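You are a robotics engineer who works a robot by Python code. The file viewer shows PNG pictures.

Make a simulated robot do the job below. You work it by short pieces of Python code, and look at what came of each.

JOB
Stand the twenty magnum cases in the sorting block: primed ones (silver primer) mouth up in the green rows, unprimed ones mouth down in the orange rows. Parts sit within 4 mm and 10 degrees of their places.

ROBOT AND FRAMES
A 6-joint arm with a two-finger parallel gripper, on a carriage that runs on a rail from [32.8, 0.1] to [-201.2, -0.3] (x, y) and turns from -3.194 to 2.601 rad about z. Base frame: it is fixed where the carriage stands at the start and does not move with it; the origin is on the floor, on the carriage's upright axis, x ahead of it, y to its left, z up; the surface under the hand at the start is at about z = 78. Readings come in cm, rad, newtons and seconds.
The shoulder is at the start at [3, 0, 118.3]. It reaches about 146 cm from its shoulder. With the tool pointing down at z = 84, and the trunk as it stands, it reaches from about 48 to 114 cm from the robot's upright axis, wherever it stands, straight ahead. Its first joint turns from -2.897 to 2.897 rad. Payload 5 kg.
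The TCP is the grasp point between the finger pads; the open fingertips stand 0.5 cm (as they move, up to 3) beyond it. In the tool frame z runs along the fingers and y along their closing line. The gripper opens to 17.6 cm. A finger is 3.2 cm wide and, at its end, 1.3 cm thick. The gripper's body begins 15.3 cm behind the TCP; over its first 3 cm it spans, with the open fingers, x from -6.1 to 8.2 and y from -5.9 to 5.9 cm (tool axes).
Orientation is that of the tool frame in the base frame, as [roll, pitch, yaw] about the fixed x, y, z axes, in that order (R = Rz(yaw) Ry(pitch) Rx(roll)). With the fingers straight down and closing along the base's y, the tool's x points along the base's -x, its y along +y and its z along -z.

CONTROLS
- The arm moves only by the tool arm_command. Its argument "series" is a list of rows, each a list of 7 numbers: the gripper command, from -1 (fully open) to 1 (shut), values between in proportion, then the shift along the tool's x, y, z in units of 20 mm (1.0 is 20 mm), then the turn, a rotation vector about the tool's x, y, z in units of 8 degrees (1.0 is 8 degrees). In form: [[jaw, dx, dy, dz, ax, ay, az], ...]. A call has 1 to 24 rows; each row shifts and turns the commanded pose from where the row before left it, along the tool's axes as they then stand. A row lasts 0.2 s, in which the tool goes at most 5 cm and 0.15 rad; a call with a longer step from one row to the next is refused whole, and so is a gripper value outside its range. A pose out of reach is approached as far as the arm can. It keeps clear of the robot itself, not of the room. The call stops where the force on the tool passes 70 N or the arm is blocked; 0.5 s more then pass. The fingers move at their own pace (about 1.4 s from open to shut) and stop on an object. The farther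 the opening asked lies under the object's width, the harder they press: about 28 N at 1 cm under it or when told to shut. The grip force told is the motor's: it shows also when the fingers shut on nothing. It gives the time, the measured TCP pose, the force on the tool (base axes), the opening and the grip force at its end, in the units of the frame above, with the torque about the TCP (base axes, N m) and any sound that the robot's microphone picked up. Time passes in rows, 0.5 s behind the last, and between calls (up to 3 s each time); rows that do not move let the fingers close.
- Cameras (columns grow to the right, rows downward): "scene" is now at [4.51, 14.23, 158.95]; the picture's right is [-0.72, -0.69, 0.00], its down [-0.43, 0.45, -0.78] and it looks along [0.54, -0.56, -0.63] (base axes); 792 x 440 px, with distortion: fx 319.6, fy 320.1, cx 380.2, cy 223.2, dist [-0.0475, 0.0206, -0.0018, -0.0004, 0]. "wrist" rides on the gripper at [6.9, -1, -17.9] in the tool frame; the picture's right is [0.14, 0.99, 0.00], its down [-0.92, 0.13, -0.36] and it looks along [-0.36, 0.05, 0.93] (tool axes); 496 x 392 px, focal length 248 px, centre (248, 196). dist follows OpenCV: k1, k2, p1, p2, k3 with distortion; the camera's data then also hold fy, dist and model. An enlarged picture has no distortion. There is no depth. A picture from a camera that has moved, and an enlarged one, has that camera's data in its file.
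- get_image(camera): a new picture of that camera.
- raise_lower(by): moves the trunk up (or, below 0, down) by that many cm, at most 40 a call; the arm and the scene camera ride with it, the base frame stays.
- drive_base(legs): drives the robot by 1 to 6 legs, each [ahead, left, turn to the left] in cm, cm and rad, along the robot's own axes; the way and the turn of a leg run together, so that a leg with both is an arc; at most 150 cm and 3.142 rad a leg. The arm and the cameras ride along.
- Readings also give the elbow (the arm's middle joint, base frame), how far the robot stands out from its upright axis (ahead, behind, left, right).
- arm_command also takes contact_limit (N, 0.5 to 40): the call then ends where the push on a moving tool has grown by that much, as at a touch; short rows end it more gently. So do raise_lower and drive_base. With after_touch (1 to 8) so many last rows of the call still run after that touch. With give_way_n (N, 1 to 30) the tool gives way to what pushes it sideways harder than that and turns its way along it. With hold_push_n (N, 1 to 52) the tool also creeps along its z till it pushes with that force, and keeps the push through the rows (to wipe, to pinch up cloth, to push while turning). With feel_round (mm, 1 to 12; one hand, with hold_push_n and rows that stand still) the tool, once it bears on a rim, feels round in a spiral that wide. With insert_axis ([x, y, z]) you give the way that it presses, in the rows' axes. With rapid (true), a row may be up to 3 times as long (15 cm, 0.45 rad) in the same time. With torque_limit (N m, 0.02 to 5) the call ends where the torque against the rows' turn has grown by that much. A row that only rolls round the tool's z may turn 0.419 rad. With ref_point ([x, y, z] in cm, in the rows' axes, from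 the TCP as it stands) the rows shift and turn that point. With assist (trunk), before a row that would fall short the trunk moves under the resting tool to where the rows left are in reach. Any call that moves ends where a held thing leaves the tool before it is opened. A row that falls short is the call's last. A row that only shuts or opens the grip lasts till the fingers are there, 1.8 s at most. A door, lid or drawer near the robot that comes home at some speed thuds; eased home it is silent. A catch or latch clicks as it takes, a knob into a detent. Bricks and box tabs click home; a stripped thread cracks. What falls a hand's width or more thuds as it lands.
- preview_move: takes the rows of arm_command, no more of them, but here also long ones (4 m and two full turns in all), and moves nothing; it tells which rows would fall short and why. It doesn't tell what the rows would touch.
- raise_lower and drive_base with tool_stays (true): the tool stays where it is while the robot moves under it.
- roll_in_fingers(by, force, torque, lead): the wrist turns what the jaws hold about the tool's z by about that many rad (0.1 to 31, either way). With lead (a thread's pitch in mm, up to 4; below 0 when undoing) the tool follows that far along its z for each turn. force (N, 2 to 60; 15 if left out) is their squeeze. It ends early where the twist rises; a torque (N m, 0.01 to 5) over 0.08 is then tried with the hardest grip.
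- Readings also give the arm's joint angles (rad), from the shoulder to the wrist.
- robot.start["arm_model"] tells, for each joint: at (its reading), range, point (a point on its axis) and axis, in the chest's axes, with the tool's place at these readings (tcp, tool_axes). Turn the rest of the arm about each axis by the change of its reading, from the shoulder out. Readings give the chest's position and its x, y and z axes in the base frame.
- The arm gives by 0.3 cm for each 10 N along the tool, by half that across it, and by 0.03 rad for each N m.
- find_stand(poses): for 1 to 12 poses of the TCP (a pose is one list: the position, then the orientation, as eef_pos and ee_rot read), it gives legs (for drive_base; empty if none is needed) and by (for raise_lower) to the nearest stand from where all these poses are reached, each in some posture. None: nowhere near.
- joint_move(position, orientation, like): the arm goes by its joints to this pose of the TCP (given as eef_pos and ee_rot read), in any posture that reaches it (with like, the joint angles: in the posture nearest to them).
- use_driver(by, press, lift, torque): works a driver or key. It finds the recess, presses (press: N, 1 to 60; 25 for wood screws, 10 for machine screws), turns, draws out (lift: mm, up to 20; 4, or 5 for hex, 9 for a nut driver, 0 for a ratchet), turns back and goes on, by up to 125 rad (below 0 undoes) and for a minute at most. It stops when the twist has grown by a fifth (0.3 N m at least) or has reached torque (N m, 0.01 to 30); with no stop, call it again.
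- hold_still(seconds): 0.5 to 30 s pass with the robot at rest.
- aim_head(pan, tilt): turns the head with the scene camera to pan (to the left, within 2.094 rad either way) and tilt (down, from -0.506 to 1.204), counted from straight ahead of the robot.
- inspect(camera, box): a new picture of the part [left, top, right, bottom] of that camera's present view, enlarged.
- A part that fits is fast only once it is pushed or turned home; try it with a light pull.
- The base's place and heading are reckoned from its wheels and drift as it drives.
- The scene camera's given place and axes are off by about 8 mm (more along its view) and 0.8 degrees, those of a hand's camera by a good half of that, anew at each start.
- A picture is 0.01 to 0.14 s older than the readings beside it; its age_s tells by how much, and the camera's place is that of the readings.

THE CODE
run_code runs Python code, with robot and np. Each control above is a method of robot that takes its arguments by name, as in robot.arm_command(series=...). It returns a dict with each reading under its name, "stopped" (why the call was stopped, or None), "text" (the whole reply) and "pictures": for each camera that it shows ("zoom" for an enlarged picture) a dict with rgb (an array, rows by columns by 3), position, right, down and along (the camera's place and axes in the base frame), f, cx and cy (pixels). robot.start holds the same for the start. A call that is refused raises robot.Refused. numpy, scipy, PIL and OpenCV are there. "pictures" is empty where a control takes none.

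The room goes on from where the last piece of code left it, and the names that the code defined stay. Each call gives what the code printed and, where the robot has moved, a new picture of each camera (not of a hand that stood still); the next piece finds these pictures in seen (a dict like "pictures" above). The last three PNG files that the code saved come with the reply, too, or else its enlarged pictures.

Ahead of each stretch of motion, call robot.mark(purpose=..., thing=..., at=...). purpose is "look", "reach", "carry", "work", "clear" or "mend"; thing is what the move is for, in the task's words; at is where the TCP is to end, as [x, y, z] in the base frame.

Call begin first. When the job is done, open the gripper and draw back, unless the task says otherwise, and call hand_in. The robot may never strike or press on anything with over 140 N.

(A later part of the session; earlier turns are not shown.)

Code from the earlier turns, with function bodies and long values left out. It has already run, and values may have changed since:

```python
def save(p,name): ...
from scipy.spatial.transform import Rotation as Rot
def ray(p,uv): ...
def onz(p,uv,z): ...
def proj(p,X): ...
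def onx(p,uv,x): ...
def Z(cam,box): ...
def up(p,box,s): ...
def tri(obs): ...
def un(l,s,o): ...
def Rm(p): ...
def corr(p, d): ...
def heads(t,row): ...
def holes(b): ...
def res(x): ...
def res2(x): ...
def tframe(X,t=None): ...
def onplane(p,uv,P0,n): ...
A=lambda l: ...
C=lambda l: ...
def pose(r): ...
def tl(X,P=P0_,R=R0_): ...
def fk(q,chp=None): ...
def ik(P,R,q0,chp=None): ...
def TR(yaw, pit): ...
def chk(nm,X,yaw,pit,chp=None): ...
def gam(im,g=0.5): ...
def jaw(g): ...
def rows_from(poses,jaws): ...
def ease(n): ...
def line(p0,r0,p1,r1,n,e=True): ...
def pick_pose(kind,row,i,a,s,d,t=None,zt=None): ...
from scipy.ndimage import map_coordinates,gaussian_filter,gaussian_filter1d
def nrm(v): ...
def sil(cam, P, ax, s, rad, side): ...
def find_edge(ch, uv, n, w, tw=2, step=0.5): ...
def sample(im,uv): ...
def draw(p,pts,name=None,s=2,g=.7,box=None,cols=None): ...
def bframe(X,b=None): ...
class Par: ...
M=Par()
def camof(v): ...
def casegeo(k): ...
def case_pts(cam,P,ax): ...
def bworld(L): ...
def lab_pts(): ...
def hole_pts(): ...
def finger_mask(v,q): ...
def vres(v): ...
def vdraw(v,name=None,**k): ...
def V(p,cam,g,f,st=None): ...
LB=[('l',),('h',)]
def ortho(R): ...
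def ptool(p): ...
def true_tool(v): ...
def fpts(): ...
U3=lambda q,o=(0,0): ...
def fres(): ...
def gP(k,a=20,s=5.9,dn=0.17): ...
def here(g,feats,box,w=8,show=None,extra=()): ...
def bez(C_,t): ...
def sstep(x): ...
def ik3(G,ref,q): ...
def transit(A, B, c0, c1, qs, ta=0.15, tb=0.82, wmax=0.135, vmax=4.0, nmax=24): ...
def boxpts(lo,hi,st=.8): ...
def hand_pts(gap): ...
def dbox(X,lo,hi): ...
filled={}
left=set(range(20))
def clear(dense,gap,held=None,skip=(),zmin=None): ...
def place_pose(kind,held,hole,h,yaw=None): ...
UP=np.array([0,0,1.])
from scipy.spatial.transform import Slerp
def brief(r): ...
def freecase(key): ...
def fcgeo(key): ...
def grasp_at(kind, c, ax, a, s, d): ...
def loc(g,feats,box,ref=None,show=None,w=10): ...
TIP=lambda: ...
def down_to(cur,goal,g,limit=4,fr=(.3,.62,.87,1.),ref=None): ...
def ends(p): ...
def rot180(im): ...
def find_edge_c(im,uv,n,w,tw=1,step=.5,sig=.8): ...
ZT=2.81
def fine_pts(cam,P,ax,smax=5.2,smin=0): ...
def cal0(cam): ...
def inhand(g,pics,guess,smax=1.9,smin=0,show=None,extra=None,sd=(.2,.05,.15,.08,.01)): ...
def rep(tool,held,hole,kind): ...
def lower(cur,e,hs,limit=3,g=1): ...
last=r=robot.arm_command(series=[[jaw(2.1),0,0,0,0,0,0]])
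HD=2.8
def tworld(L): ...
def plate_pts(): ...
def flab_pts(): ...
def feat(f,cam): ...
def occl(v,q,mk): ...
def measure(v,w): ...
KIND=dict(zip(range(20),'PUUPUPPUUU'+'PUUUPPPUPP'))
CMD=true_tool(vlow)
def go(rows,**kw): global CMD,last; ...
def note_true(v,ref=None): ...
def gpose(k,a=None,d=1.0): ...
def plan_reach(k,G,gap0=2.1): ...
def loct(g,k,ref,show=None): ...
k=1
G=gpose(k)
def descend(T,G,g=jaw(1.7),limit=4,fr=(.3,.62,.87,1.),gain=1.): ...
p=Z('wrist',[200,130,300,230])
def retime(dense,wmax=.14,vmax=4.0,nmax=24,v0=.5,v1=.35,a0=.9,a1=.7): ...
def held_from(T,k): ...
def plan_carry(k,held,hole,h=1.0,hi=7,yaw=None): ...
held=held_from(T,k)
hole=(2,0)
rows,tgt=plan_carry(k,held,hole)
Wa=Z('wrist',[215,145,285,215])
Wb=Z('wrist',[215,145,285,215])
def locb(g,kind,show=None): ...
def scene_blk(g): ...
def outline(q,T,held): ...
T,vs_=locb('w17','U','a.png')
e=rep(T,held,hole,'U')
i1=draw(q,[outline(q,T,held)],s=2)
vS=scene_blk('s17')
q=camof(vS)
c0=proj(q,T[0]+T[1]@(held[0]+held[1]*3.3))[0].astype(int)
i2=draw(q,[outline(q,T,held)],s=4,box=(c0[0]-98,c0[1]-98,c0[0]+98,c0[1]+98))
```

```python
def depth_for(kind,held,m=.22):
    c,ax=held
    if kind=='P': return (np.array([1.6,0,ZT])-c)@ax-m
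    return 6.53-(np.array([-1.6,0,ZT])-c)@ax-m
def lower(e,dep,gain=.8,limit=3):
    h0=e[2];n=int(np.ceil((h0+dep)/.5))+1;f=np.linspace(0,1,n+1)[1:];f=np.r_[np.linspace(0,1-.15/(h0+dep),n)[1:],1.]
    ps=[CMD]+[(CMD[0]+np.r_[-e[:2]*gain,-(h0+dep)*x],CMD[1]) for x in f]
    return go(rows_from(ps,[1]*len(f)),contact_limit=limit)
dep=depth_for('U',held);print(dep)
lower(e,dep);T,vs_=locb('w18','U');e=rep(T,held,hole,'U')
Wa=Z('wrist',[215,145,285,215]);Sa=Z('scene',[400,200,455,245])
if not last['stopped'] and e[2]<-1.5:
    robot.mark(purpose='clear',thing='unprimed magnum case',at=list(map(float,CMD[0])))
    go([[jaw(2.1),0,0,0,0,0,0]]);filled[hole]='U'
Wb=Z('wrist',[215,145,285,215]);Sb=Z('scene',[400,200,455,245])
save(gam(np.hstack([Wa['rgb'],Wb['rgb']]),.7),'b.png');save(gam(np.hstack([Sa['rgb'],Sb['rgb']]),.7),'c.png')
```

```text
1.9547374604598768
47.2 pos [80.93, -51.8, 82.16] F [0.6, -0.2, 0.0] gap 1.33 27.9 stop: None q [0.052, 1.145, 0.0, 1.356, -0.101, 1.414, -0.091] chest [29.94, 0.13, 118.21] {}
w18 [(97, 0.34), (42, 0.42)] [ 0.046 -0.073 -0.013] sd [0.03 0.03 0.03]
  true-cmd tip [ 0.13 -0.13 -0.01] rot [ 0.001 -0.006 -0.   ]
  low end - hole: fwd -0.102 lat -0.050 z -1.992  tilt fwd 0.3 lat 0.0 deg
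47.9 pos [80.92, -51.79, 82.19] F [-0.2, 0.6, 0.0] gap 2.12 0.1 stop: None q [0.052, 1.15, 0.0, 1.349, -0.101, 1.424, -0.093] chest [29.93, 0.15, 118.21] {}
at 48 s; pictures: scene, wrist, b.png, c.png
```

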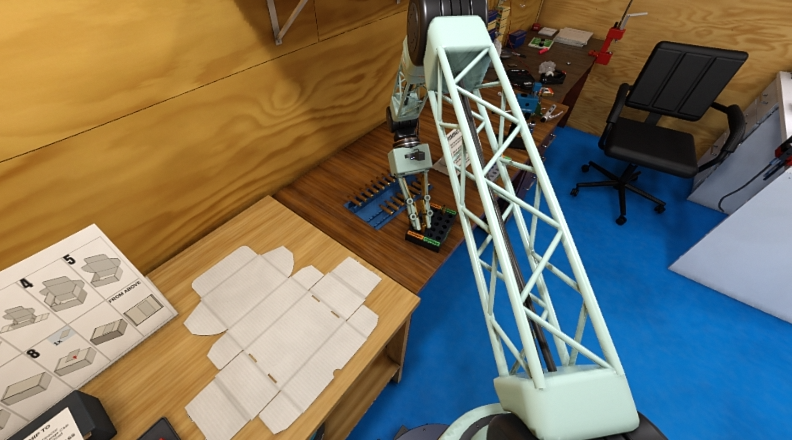

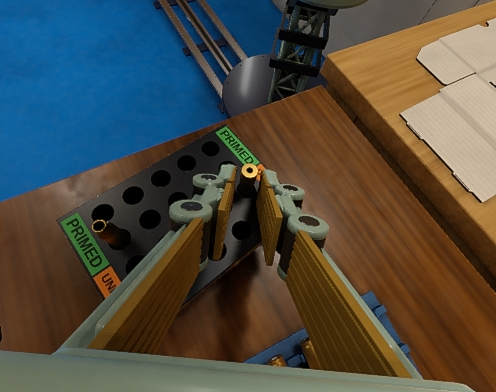

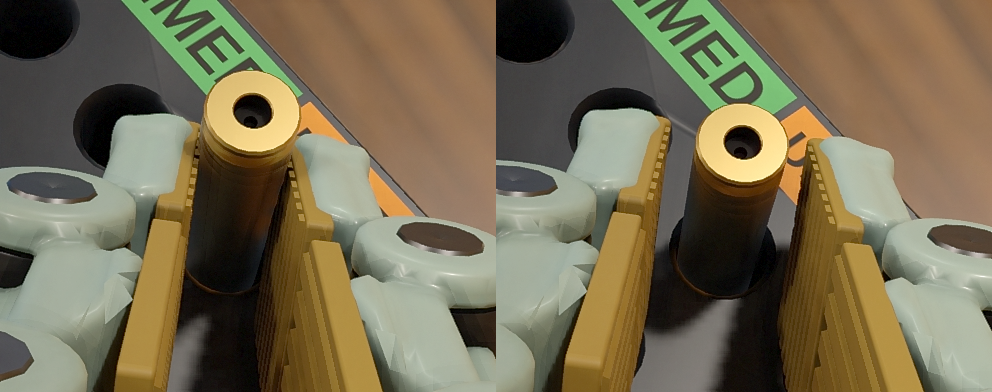

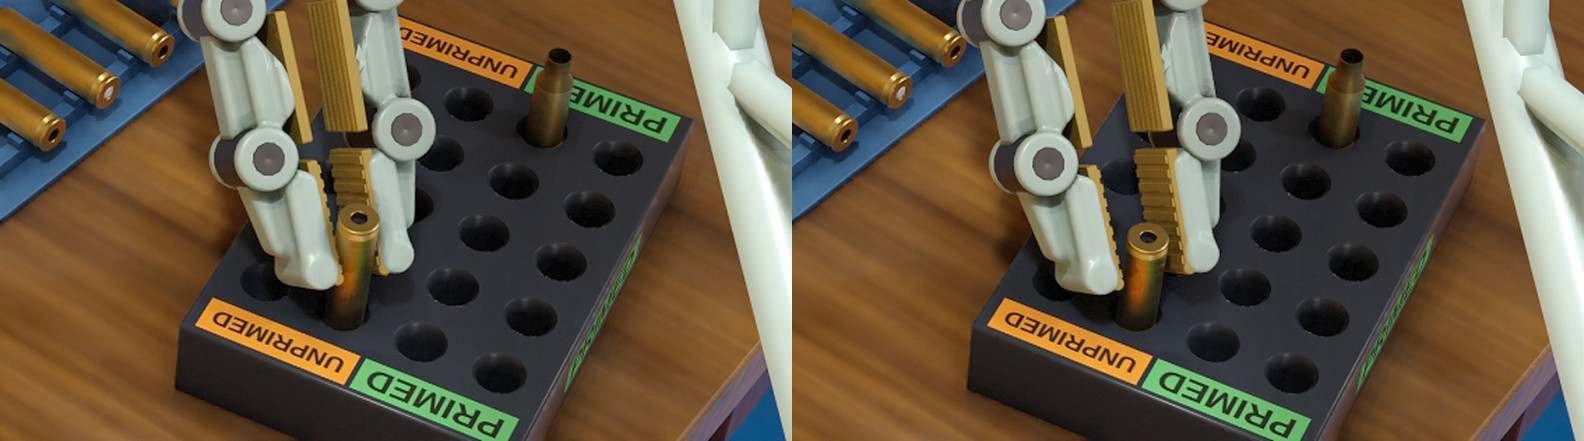

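```python
print(filled, sorted(left), last['eef_pos'], last['finger_gap'], CMD[0])
seedB=np.array([0,1.2,0,1.,-.2,1.3,-.5])
for k in(19,18,16,15):
    for a_ in(16,18,20,22):
        G=gpose(k,a_,1.0);q,e=ik(G[0],G[1],seedB);q2,e2=ik(G[0]+UP*6,G[1],seedB);print(k,a_,q.round(2),round(e,2),q2[3].round(2),round(e2,2),fk(q)[2][5].round(0),fk(q)[2][3].round(0),clear([G],1.7,skip=[k])[:3])
```

```text
{(1, 4): 'P', (2, 0): 'U'} [2, 3, 4, 5, 6, 7, 8, 9, 10, 11, 12, 13, 14, 15, 16, 17, 18, 19] [80.92, -51.79, 82.19] 2.12 [ 80.976 -51.555  82.37 ]
19 16 [ 0.04  1.34  0.    0.66 -0.17  1.37 -0.59] 0.0 0.67 0.0 [113. -75. 113.] [ 80. -45. 129.] [(-0.09, 'fing', 'c18', 0), (0.08, 'fing', 'rails1', 0), (2.38, 'fing', 'desk', 0)]
19 18 [ 0.03  1.37  0.    0.58 -0.19  1.44 -0.59] 0.0 0.59 0.0 [114. -75. 113.] [ 80. -45. 127.] [(-0.07, 'fing', 'c18', 0), (0.11, 'fing', 'rails1', 0), (2.38, 'fing', 'desk', 0)]
19 20 [ 0.02  1.42  0.    0.48 -0.2   1.53 -0.6 ] 0.0 0.5 0.0 [116. -75. 113.] [ 81. -45. 124.] [(-0.06, 'fing', 'c18', 0), (0.14, 'fing', 'rails1', 0), (2.38, 'fing', 'desk', 0)]
19 22 [ 0.02  1.48  0.    0.34 -0.22  1.63 -0.61] 0.0 0.37 0.0 [117. -75. 112.] [ 81. -45. 120.] [(-0.04, 'fing', 'c18', 0), (0.15, 'fing', 'rails1', 0), (2.38, 'fing', 'desk', 0)]
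18 16 [ 0.01  1.29  0.    0.78 -0.17  1.31 -0.56] 0.0 0.78 0.0 [113. -72. 113.] [ 80. -43. 132.] [(-0.09, 'fing', 'c17', 0), (-0.08, 'fing', 'c19', 0), (0.08, 'fing', 'rails1', 0)]
18 18 [ 0.01  1.32  0.    0.71 -0.18  1.37 -0.56] 0.0 0.72 0.0 [115. -72. 113.] [ 81. -43. 130.] [(-0.07, 'fing', 'c17', 0), (-0.07, 'fing', 'c19', 0), (0.11, 'fing', 'rails1', 0)]
18 20 [ 0.    1.35  0.    0.64 -0.2   1.44 -0.56] 0.0 0.65 0.0 [116. -72. 113.] [ 82. -43. 128.] [(-0.06, 'fing', 'c17', 0), (-0.05, 'fing', 'c19', 0), (0.14, 'fing', 'rails1', 0)]
18 22 [-0.01  1.39  0.    0.56 -0.22  1.51 -0.56] 0.0 0.58 0.0 [117. -72. 112.] [ 82. -43. 126.] [(-0.04, 'fing', 'c17', 0), (-0.04, 'fing', 'c19', 0), (0.15, 'fing', 'rails1', 0)]
16 16 [-0.03  1.22  0.    0.96 -0.16  1.21 -0.5 ] 0.0 0.96 0.0 [114. -66. 113.] [ 81. -40. 137.] [(-0.09, 'fing', 'c15', 0), (-0.08, 'fing', 'c17', 0), (0.08, 'fing', 'rails1', 0)]
16 18 [-0.04  1.24  0.    0.91 -0.18  1.26 -0.5 ] 0.0 0.91 0.0 [115. -66. 113.] [ 82. -40. 135.] [(-0.07, 'fing', 'c15', 0), (-0.07, 'fing', 'c17', 0), (0.11, 'fing', 'rails1', 0)]
16 20 [-0.05  1.27  0.    0.86 -0.19  1.32 -0.49] 0.0 0.86 0.0 [116. -66. 113.] [ 83. -40. 134.] [(-0.06, 'fing', 'c15', 0), (-0.05, 'fing', 'c17', 0), (0.14, 'fing', 'rails1', 0)]
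16 22 [-0.05  1.29  0.    0.8  -0.2   1.38 -0.49] 0.0 0.81 0.0 [117. -66. 112.] [ 83. -40. 132.] [(-0.04, 'fing', 'c15', 0), (-0.04, 'fing', 'c17', 0), (0.15, 'fing', 'rails1', 0)]
15 16 [-0.06  1.19  0.    1.03 -0.16  1.17 -0.47] 0.0 1.04 0.0 [114. -63. 113.] [ 82. -39. 138.] [(-0.09, 'fing', 'c14', 0), (-0.08, 'fing', 'c16', 0), (0.08, 'fing', 'rails1', 0)]
15 18 [-0.06  1.21  0.    0.98 -0.17  1.22 -0.47] 0.0 0.99 0.0 [115. -63. 113.] [ 82. -39. 137.] [(-0.07, 'fing', 'c14', 0), (-0.07, 'fing', 'c16', 0), (0.11, 'fing', 'rails1', 0)]
15 20 [-0.07  1.23  0.    0.94 -0.19  1.28 -0.46] 0.0 0.94 0.0 [117. -63. 113.] [ 83. -39. 136.] [(-0.06, 'fing', 'c14', 0), (-0.05, 'fing', 'c16', 0), (0.14, 'fing', 'rails1', 0)]
15 22 [-0.08  1.26  0.    0.88 -0.2   1.34 -0.46] 0.0 0.89 0.0 [118. -63. 112.] [ 84. -39. 134.] [(-0.04, 'fing', 'c14', 0), (-0.04, 'fing', 'c16', 0), (0.15, 'fing', 'rails1', 0)]
at 48 s; pictures: none, as the robot has not moved
```

```python
k=19;G=gpose(k,20,.98)
rows,tgt=plan_reach(k,G);print(robot.preview_move(series=rows)['text'])
robot.mark(purpose='reach',thing='primed magnum case',at=list(map(float,G[0])))
go(rows);T,vs_=loct('w19',k,tgt,'a.png')
p=Z('wrist',[200,120,300,220]);save(gam(up(p,(0,0,496,392),2),.7),'b.png')
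```

```text
reach 19 P 15 rows [ 0.02  1.35  0.    0.54 -0.2   1.54 -0.6 ] [(0.21, 'fing', 'block', 0), (0.32, 'fing', 'h20', 4), (0.6, 'fing', 'c18', 80), (0.83, 'fing', 'c19', 80)]
every row is in reach
51.4 pos [103.89, -74.05, 83.58] F [-1.4, -0.5, 0.3] gap 1.69 0.1 stop: None q [0.026, 1.393, 0.0, 0.496, -0.204, 1.543, -0.595] chest [29.92, 0.16, 118.21] {}
w19 [(82, 0.65), (363, 0.73), (95, 1.0)] [-0.038  0.116 -0.058] sd [0.02 0.02 0.02]
  true-cmd tip [-0.13  0.01  0.23] rot [ 0.002  0.006 -0.006] | off target: along -0.13 lateral -0.001 z 0.23
at 51 s; pictures: scene, wrist, a.png, b.png
```

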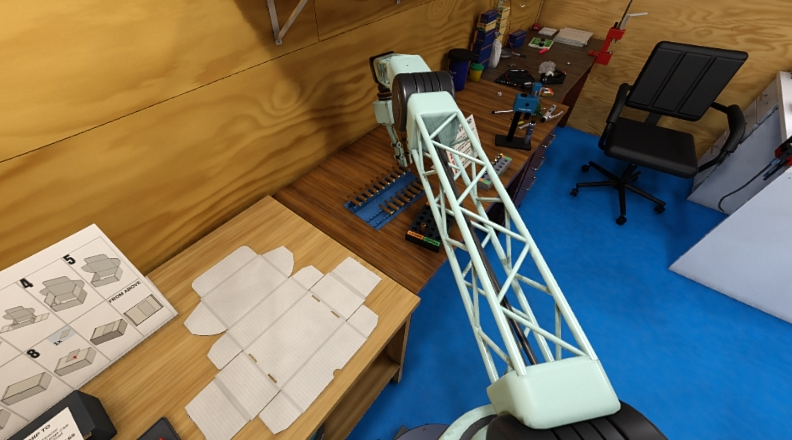

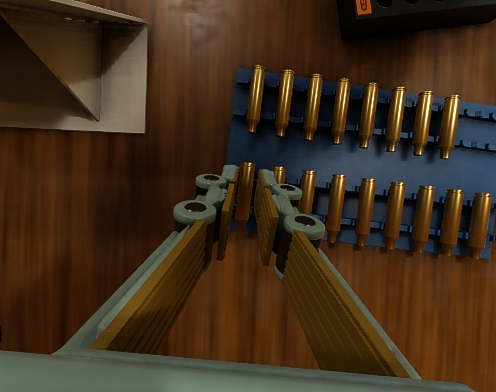

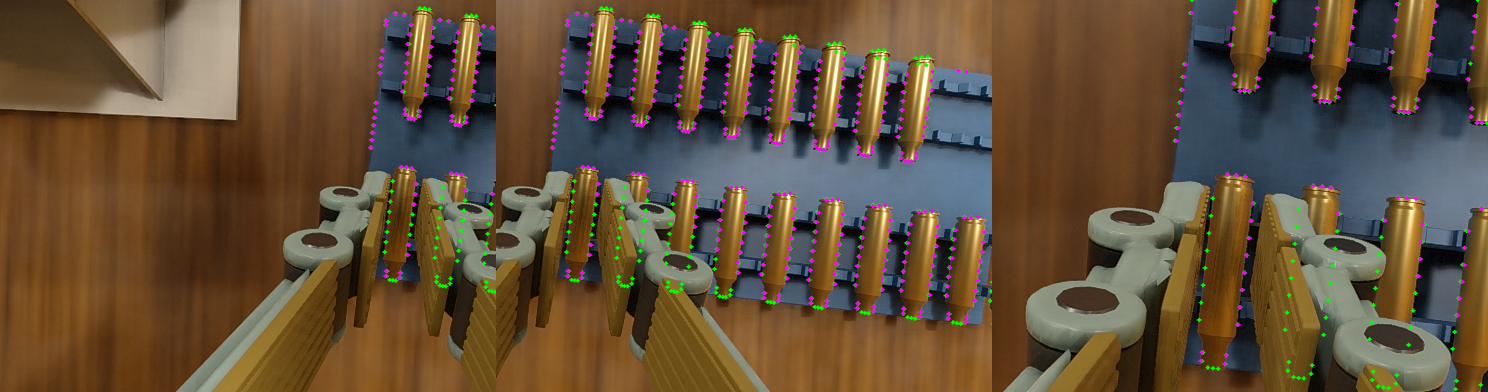

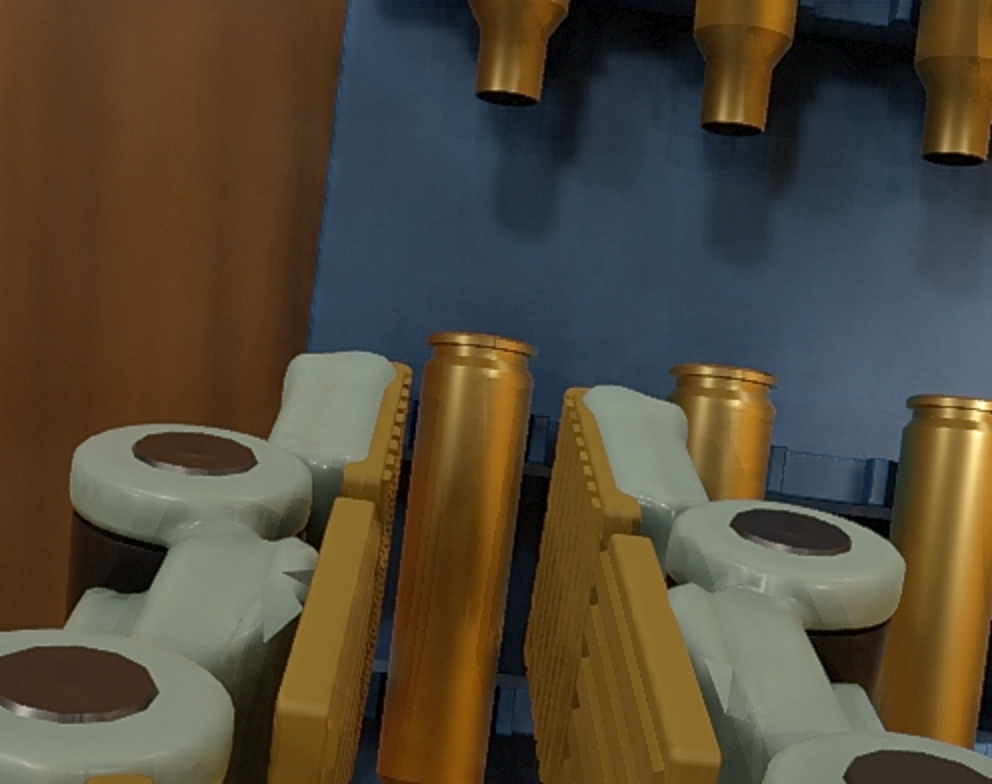

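```python
MS=np.array([.07,-.02,.03])
def tiperr(T): t=TIP();return T[0]+T[1]@t-CMD[0]-CMD[1]@t
def descend(T,G,g=jaw(1.7),limit=4,fr=(.3,.62,.87,1.),al=.5):
    t=TIP();eh=tiperr(T);es=MS+al*(eh-MS);d=G[0]+G[1]@t-(CMD[0]+CMD[1]@t+es)
    ps=[CMD]+[(CMD[0]+np.r_[d[:2]*min(1,f/fr[0]),d[2]*f],CMD[1]) for f in fr]
    return go(rows_from(ps,[g]*len(fr)),contact_limit=limit)
descend(T,G);T,vs_=loct('w20',k,G)
p=Z('wrist',[200,130,300,230]);save(gam(up(p,(0,0,496,392),2),.7),'b.png')
```

```text
52.7 pos [103.89, -74.15, 81.39] F [0.1, 0.4, 0.0] gap 1.69 0.0 stop: None q [0.024, 1.424, 0.0, 0.471, -0.204, 1.536, -0.593] chest [29.93, 0.14, 118.21] {}
w20 [(73, 0.72), (342, 0.79), (71, 1.22)] [-0.038  0.024 -0.019] sd [0.02 0.02 0.02]
  true-cmd tip [-0.   -0.07  0.17] rot [ 0.002  0.004 -0.005] | off target: along 0.03 lateral -0.063 z 0.04
at 53 s; pictures: scene, wrist, b.png
```

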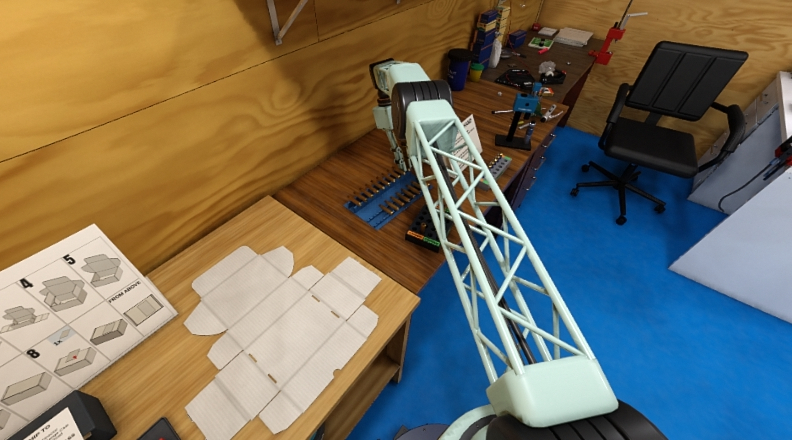

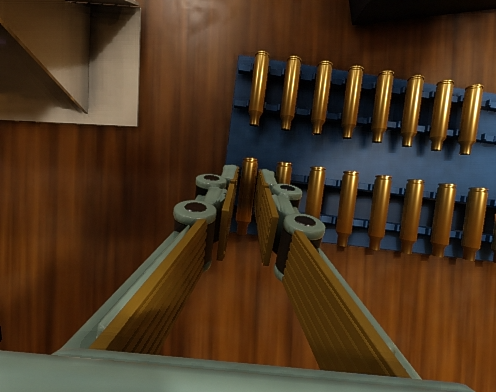

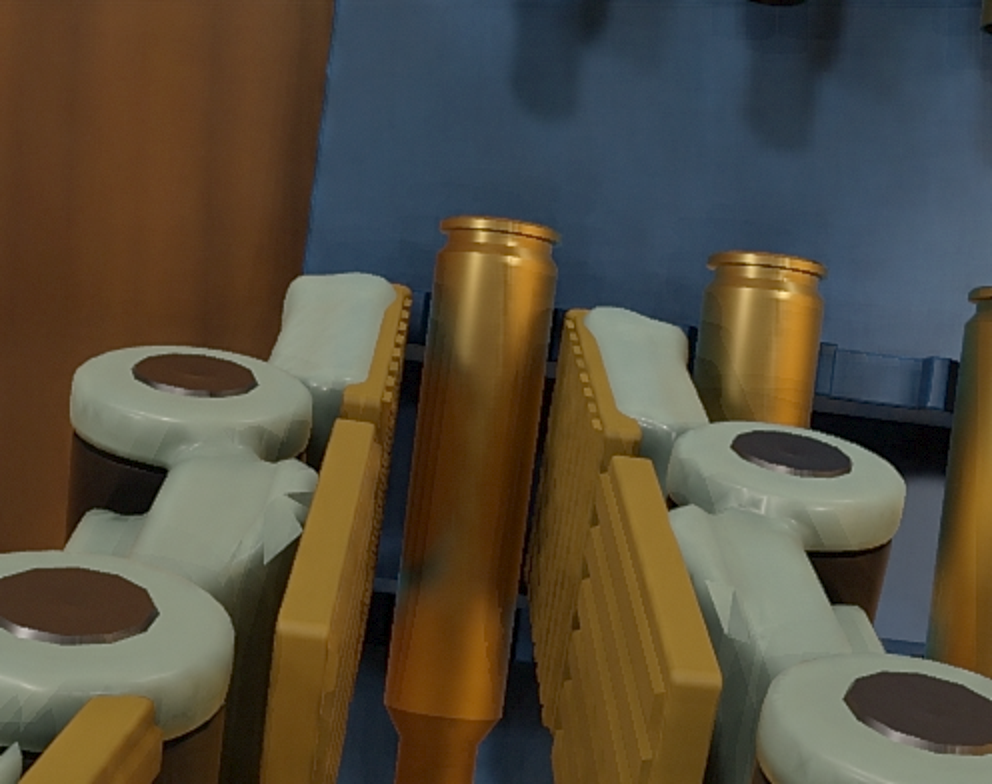

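```python
def plan_carry(k,held,hole,h=1.0,hi=7,yaw=None):
    tgt=place_pose(KIND[k],held,hole,h,yaw)
    ps,dense,info=transit(CMD,tgt,[UP*4,UP*8,UP*10],[UP*hi,UP*hi*.7,UP*2],last['joint angles'],ta=.11,tb=.85)
    ps=retime(dense,wmax=.12,v0=.35,v1=.2,a0=.25,nmax=24);rows=rows_from(ps,[1]*24);A_=np.array(rows)
    cl=clear(dense[8:-6],1.32,held,skip=[k]);mr=(np.linalg.norm(A_[:,4:],axis=1)*np.radians(8)).max()
    print('carry',k,KIND[k],hole,len(rows),'rows, max',(np.linalg.norm(A_[:,1:4],axis=1)*2).max().round(1),mr.round(3),info['qb'],cl[:4])
    assert mr<.149 and cl[0][0]>.5,'path'
    return rows,tgt
held=held_from(T,k);print(held,depth_for('P',held));hole=(1,3)
rows,tgt=plan_carry(k,held,hole,h=1.3)
print(clear([(tgt[0]-UP*(1.3+depth_for('P',held)),tgt[1])],2.1)[:4])
go([[1,0,0,0,0,0,0]]);Wa=Z('wrist',[205,135,295,245])
robot.mark(purpose='carry',thing='primed magnum case',at=list(map(float,tgt[0]-UP*1.8)))
go(rows)
Wb=Z('wrist',[205,135,295,245]);save(gam(np.hstack([up(Wa,(120,0,380,392),2),up(Wb,(120,0,380,392),2)]),.6),'b.png')
if not last['stopped']:
    left.discard(k);T,vs_=locb('w21','P','a.png');rep(T,held,hole,'P')
    Wh=Z('wrist',[222,125,284,174]);h1=inhand('w21',[Wh,Wb],held,smax=1.0,show='c.png');e=rep(T,h1,hole,'P')
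```

```text
(array([2.28 , 0.   , 3.229]), array([-0.938,  0.   , -0.346])) 0.5631508154887167
carry 19 P (1, 3) 24 rows, max 2.6 0.117 [ 0.42  1.15  0.    2.49 -0.48 -1.65 -0.24] [(1.1, 'case', 'h14', 57), (1.14, 'fing', 'h14', 66), (1.22, 'fing', 'c18', 0), (1.98, 'fing', 'rails1', 0)]
[(0.22, 'fing', 'block', 0), (0.33, 'fing', 'h14', 0), (3.26, 'fing', 'h20', 0), (3.31, 'fing', 'desk', 0)]
53.3 pos [103.9, -74.15, 81.4] F [-0.6, -0.4, -0.4] gap 1.34 27.7 stop: None q [0.024, 1.424, 0.0, 0.471, -0.204, 1.536, -0.593] chest [29.93, 0.15, 118.21] {}
58.5 pos [76.1, -57.84, 83.36] F [0.0, 0.3, -1.0] gap 1.34 27.9 stop: None q [0.431, 1.192, 0.0, 2.473, -0.49, -1.676, -0.253] chest [29.94, 0.15, 118.21] {}
w21 [(253, 0.62), (207, 0.67)] [ 0.006  0.    -0.078] sd [0.02 0.01 0.02]
  true-cmd tip [-0.07 -0.06  0.02] rot [ 0.002  0.001 -0.001]
  low end - hole: fwd -0.030 lat -0.083 z 1.324  tilt fwd 0.1 lat -0.0 deg
  in hand [ 2.293 -0.004  3.089  0.37  -0.004] +- [0.01  0.002 0.025 0.008 0.001] [(26, 0.91), (46, 0.63)]
  low end - hole: fwd -0.166 lat -0.087 z 1.361  tilt fwd -0.8 lat -0.3 deg
at 59 s; pictures: scene, wrist, b.png, a.png, c.png
```

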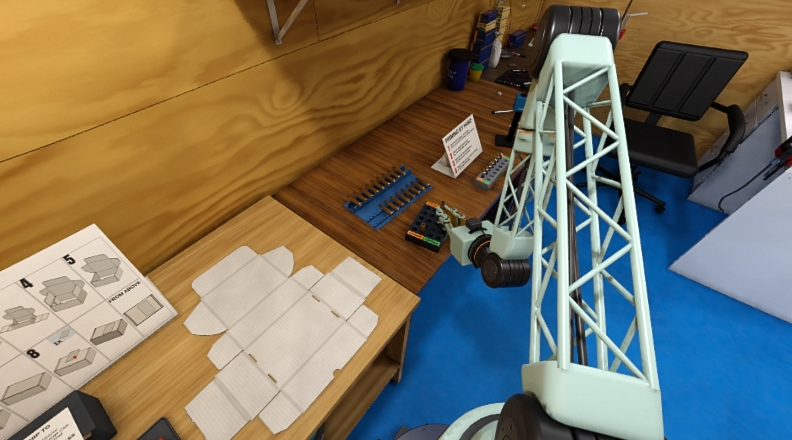

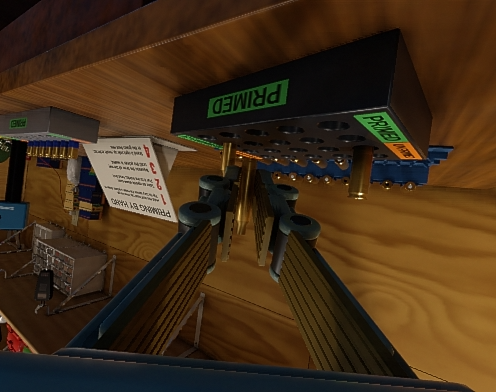

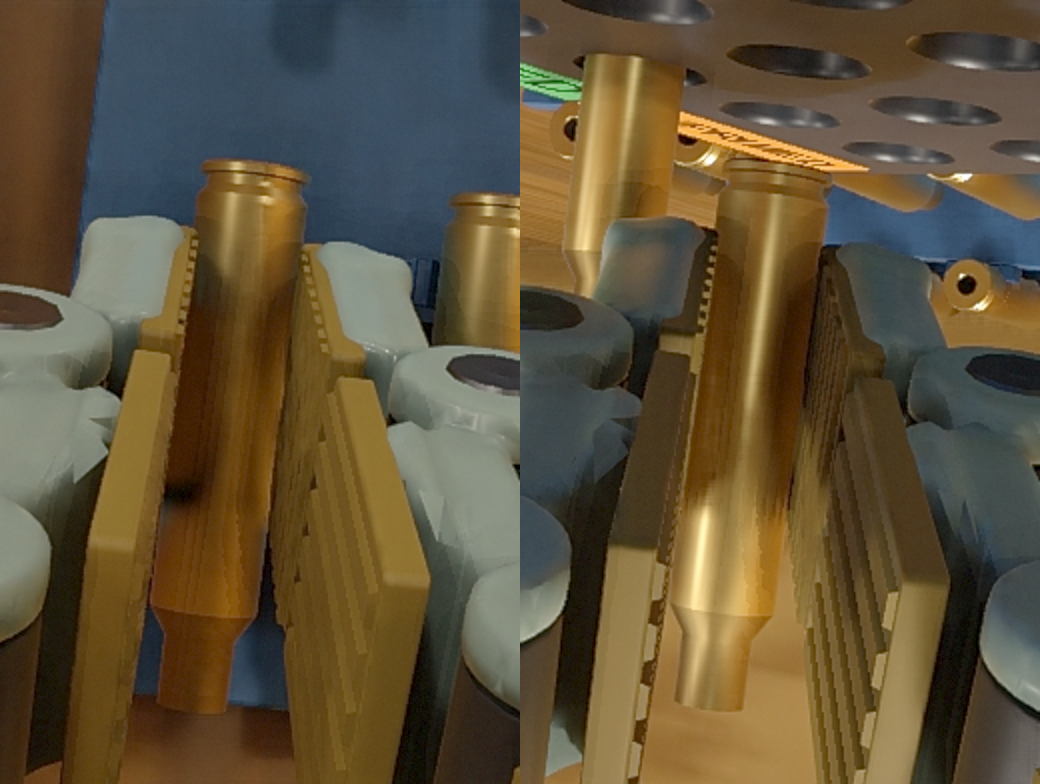

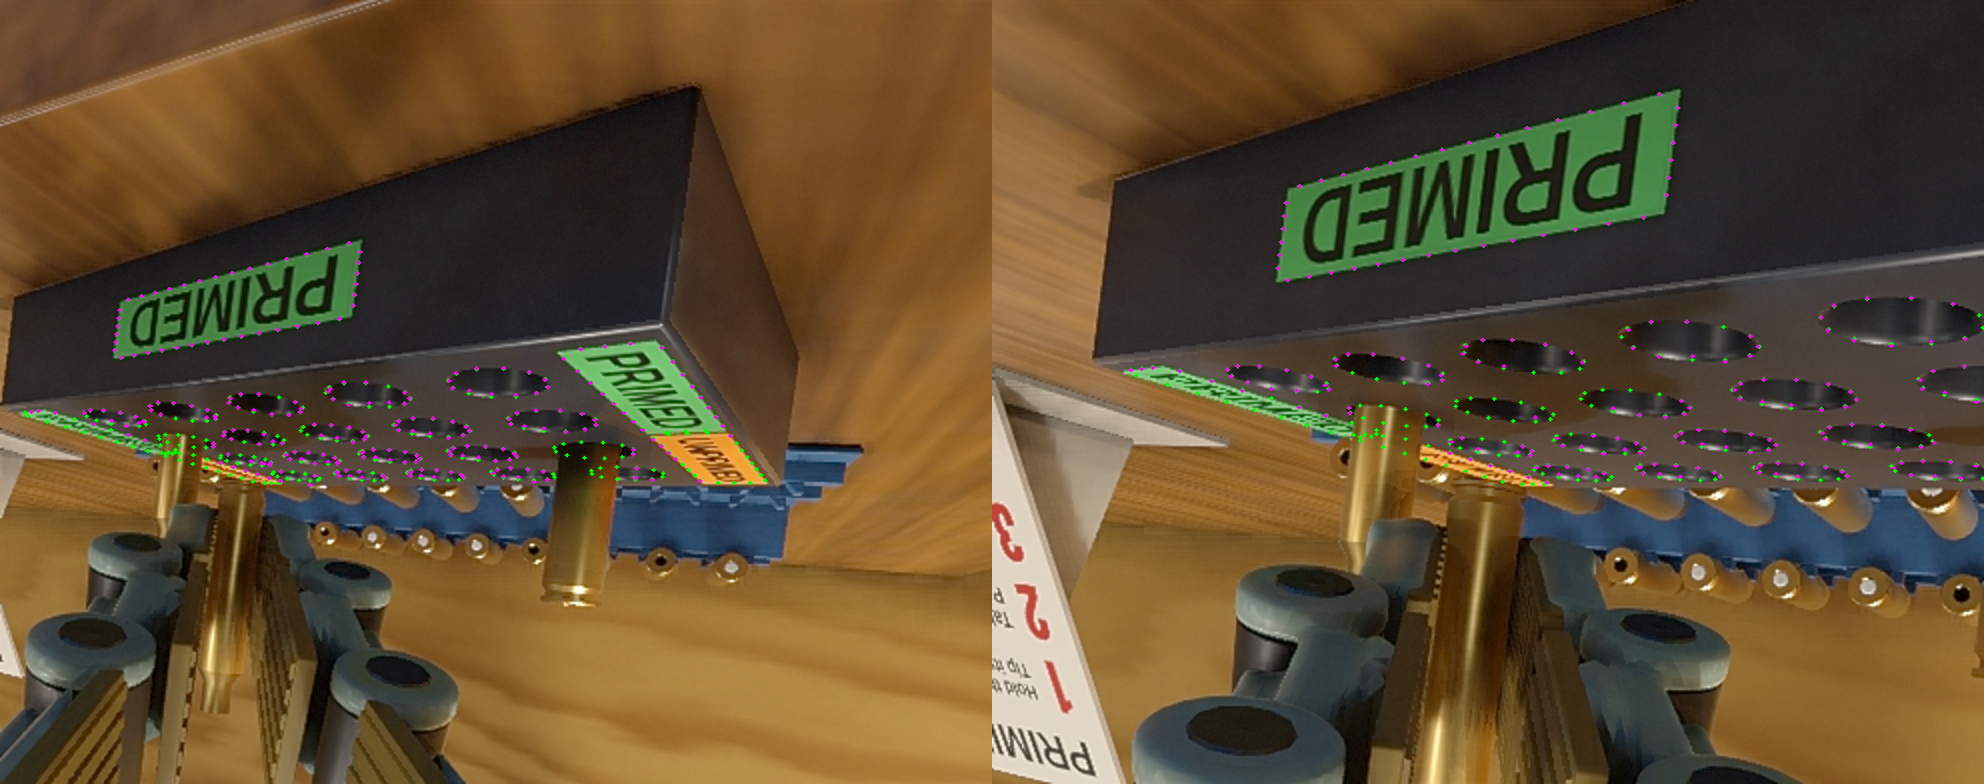

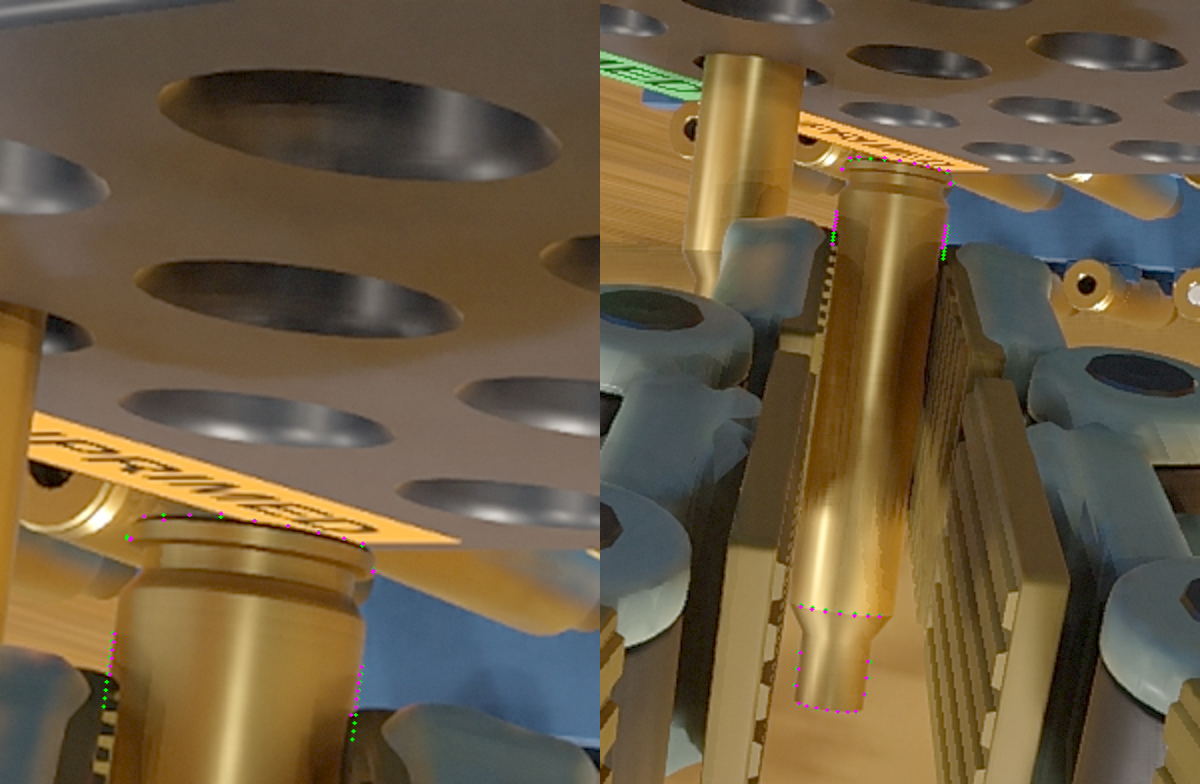

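```python
def mouth_check(g,T,held,show=None):
    vS=scene_blk(g);q0=camof(vS);X=T[0]+T[1]@(held[0]+held[1]*6.53)
    u0=proj(corr(corr(robot.get_image(camera='scene')['pictures']['scene'],M.v['ds']),M.v[g]),X)[0]
    b=[int(u0[0])-22,int(u0[1])-10,int(u0[0])+22,int(u0[1])+15];p=Z('scene',b);q=camof(V(p,'s',g,[]));uv=proj(q,X)[0]
    im=p['rgb'].astype(float);x0,y0=int(uv[0])-45,int(uv[1])-40;sub=gaussian_filter(im[y0:y0+80,x0:x0+90].max(2),.8)
    from scipy.ndimage import label
    m=sub<max(sub.min()+8,14);lb,n=label(m);j=lb[40,45] or (np.bincount(lb[lb>0]).argmax());ys,xs=np.where(lb==j);c=np.array([xs.mean()+x0,ys.mean()+y0])
    f=nrm(T[1][:,2]*[1,1,0]);J=np.c_[proj(q,X+f*.1)[0]-uv,proj(q,X+T[1][:,1]*.1)[0]-uv]*10
    d=np.linalg.solve(J,c-uv);print('  mouth seen - predicted: fwd %.3f lat %.3f (area %d)'%(d[0],d[1],len(xs)))
    if show: draw(q,[[uv],[c],outline(q,T,held)],show,s=2,box=(x0-100,y0-40,x0+200,y0+200))
    return d
d=mouth_check('s21',T,held,'a.png');mouth_check('s21',T,h1)
```

```text
mouth seen - predicted: fwd 0.066 lat -0.027 (area 546)
  mouth seen - predicted: fwd 0.275 lat 0.027 (area 551)
at 59 s; pictures: a.png
```

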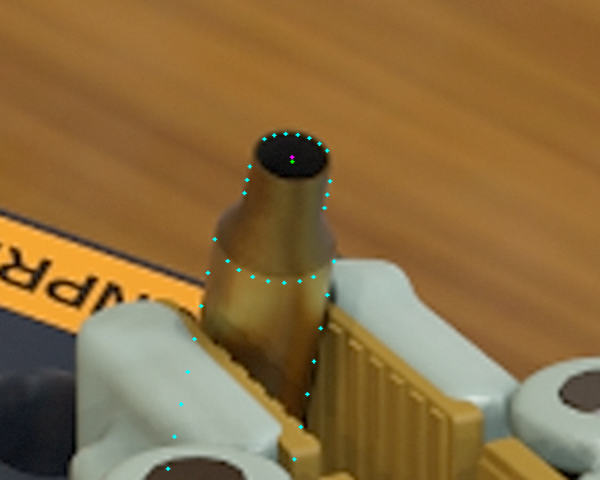

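```python
e=rep(T,held,hole,'P');e[:2]+=.5*(d[0]*nrm(T[1][:,2]*[1,1,0])+d[1]*T[1][:,1])[:2]
lower(e,depth_for('P',held,.15));T,vs_=locb('w22','P');e=rep(T,held,hole,'P')
Wa=Z('wrist',[205,135,295,245]);save(gam(up(Wa,(60,0,440,392),2),.6),'b.png')
```

```text
low end - hole: fwd -0.030 lat -0.083 z 1.324  tilt fwd 0.1 lat -0.0 deg
59.9 pos [76.14, -57.79, 81.45] F [0.5, 0.1, -0.2] gap 1.34 27.7 stop: None q [0.428, 1.229, 0.0, 2.452, -0.487, -1.688, -0.258] chest [29.94, 0.14, 118.21] {}
w22 [(105, 0.47), (70, 0.38)] [ 0.098 -0.053 -0.038] sd [0.02 0.02 0.03]
  true-cmd tip [-0.02 -0.02 -0.03] rot [0.004 0.004 0.001]
  low end - hole: fwd -0.019 lat 0.046 z -0.686  tilt fwd 0.3 lat -0.0 deg
at 60 s; pictures: scene, wrist, b.png
```

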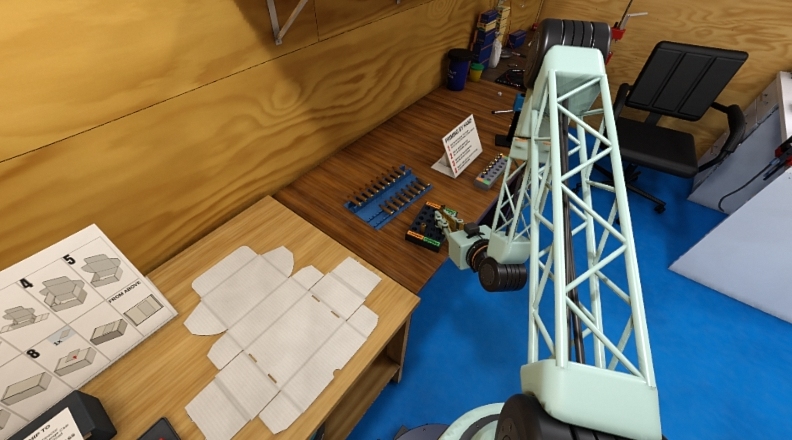

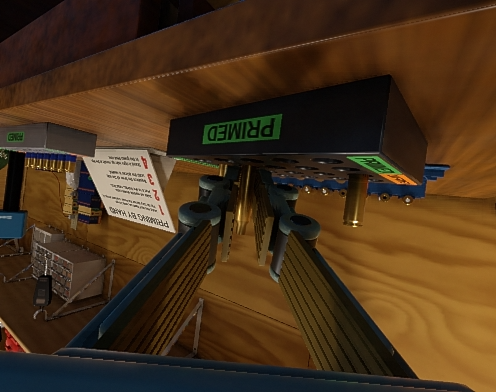

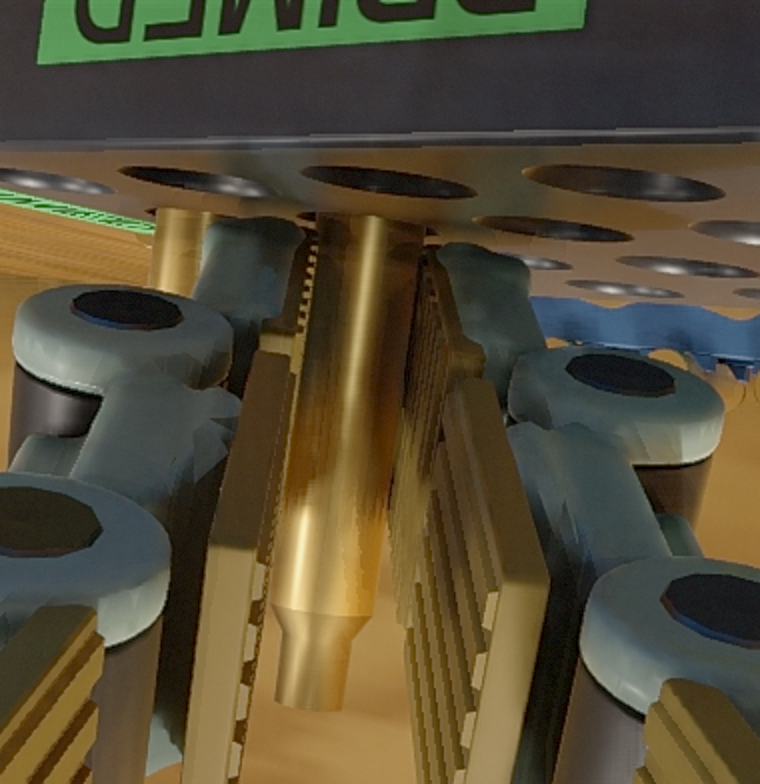

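```python
def release(kind,hole):
    robot.mark(purpose='clear',thing=('primed' if kind=='P' else 'unprimed')+' magnum case',at=list(map(float,CMD[0])))
    go([[jaw(2.1),0,0,0,0,0,0]]);filled[hole]=kind
def seated_pts(q,kind,hole):
    Hh_=holes(M.v['blk'])[hole]-UP*HD
    return proj(q,fine_pts(q['position'],Hh_,UP,smin=3)[0] if kind=='P' else fine_pts(q['position'],Hh_+UP*6.53,-UP,smax=3.5)[0])
release('P',hole)
Wb=Z('wrist',[205,135,295,245]);q=camof(V(Wb,'w','w22',[]));draw(q,[seated_pts(q,'P',hole)],'b.png',box=(60,0,440,392),g=.6)
save(gam(Z('scene',[405,190,465,245])['rgb'],.7),'c.png')
```

```text
60.7 pos [76.14, -57.79, 81.46] F [-0.4, 0.3, -0.8] gap 2.14 0.0 stop: None q [0.428, 1.23, 0.0, 2.452, -0.487, -1.693, -0.262] chest [29.94, 0.14, 118.21] {}
at 61 s; pictures: scene, wrist, b.png, c.png
```

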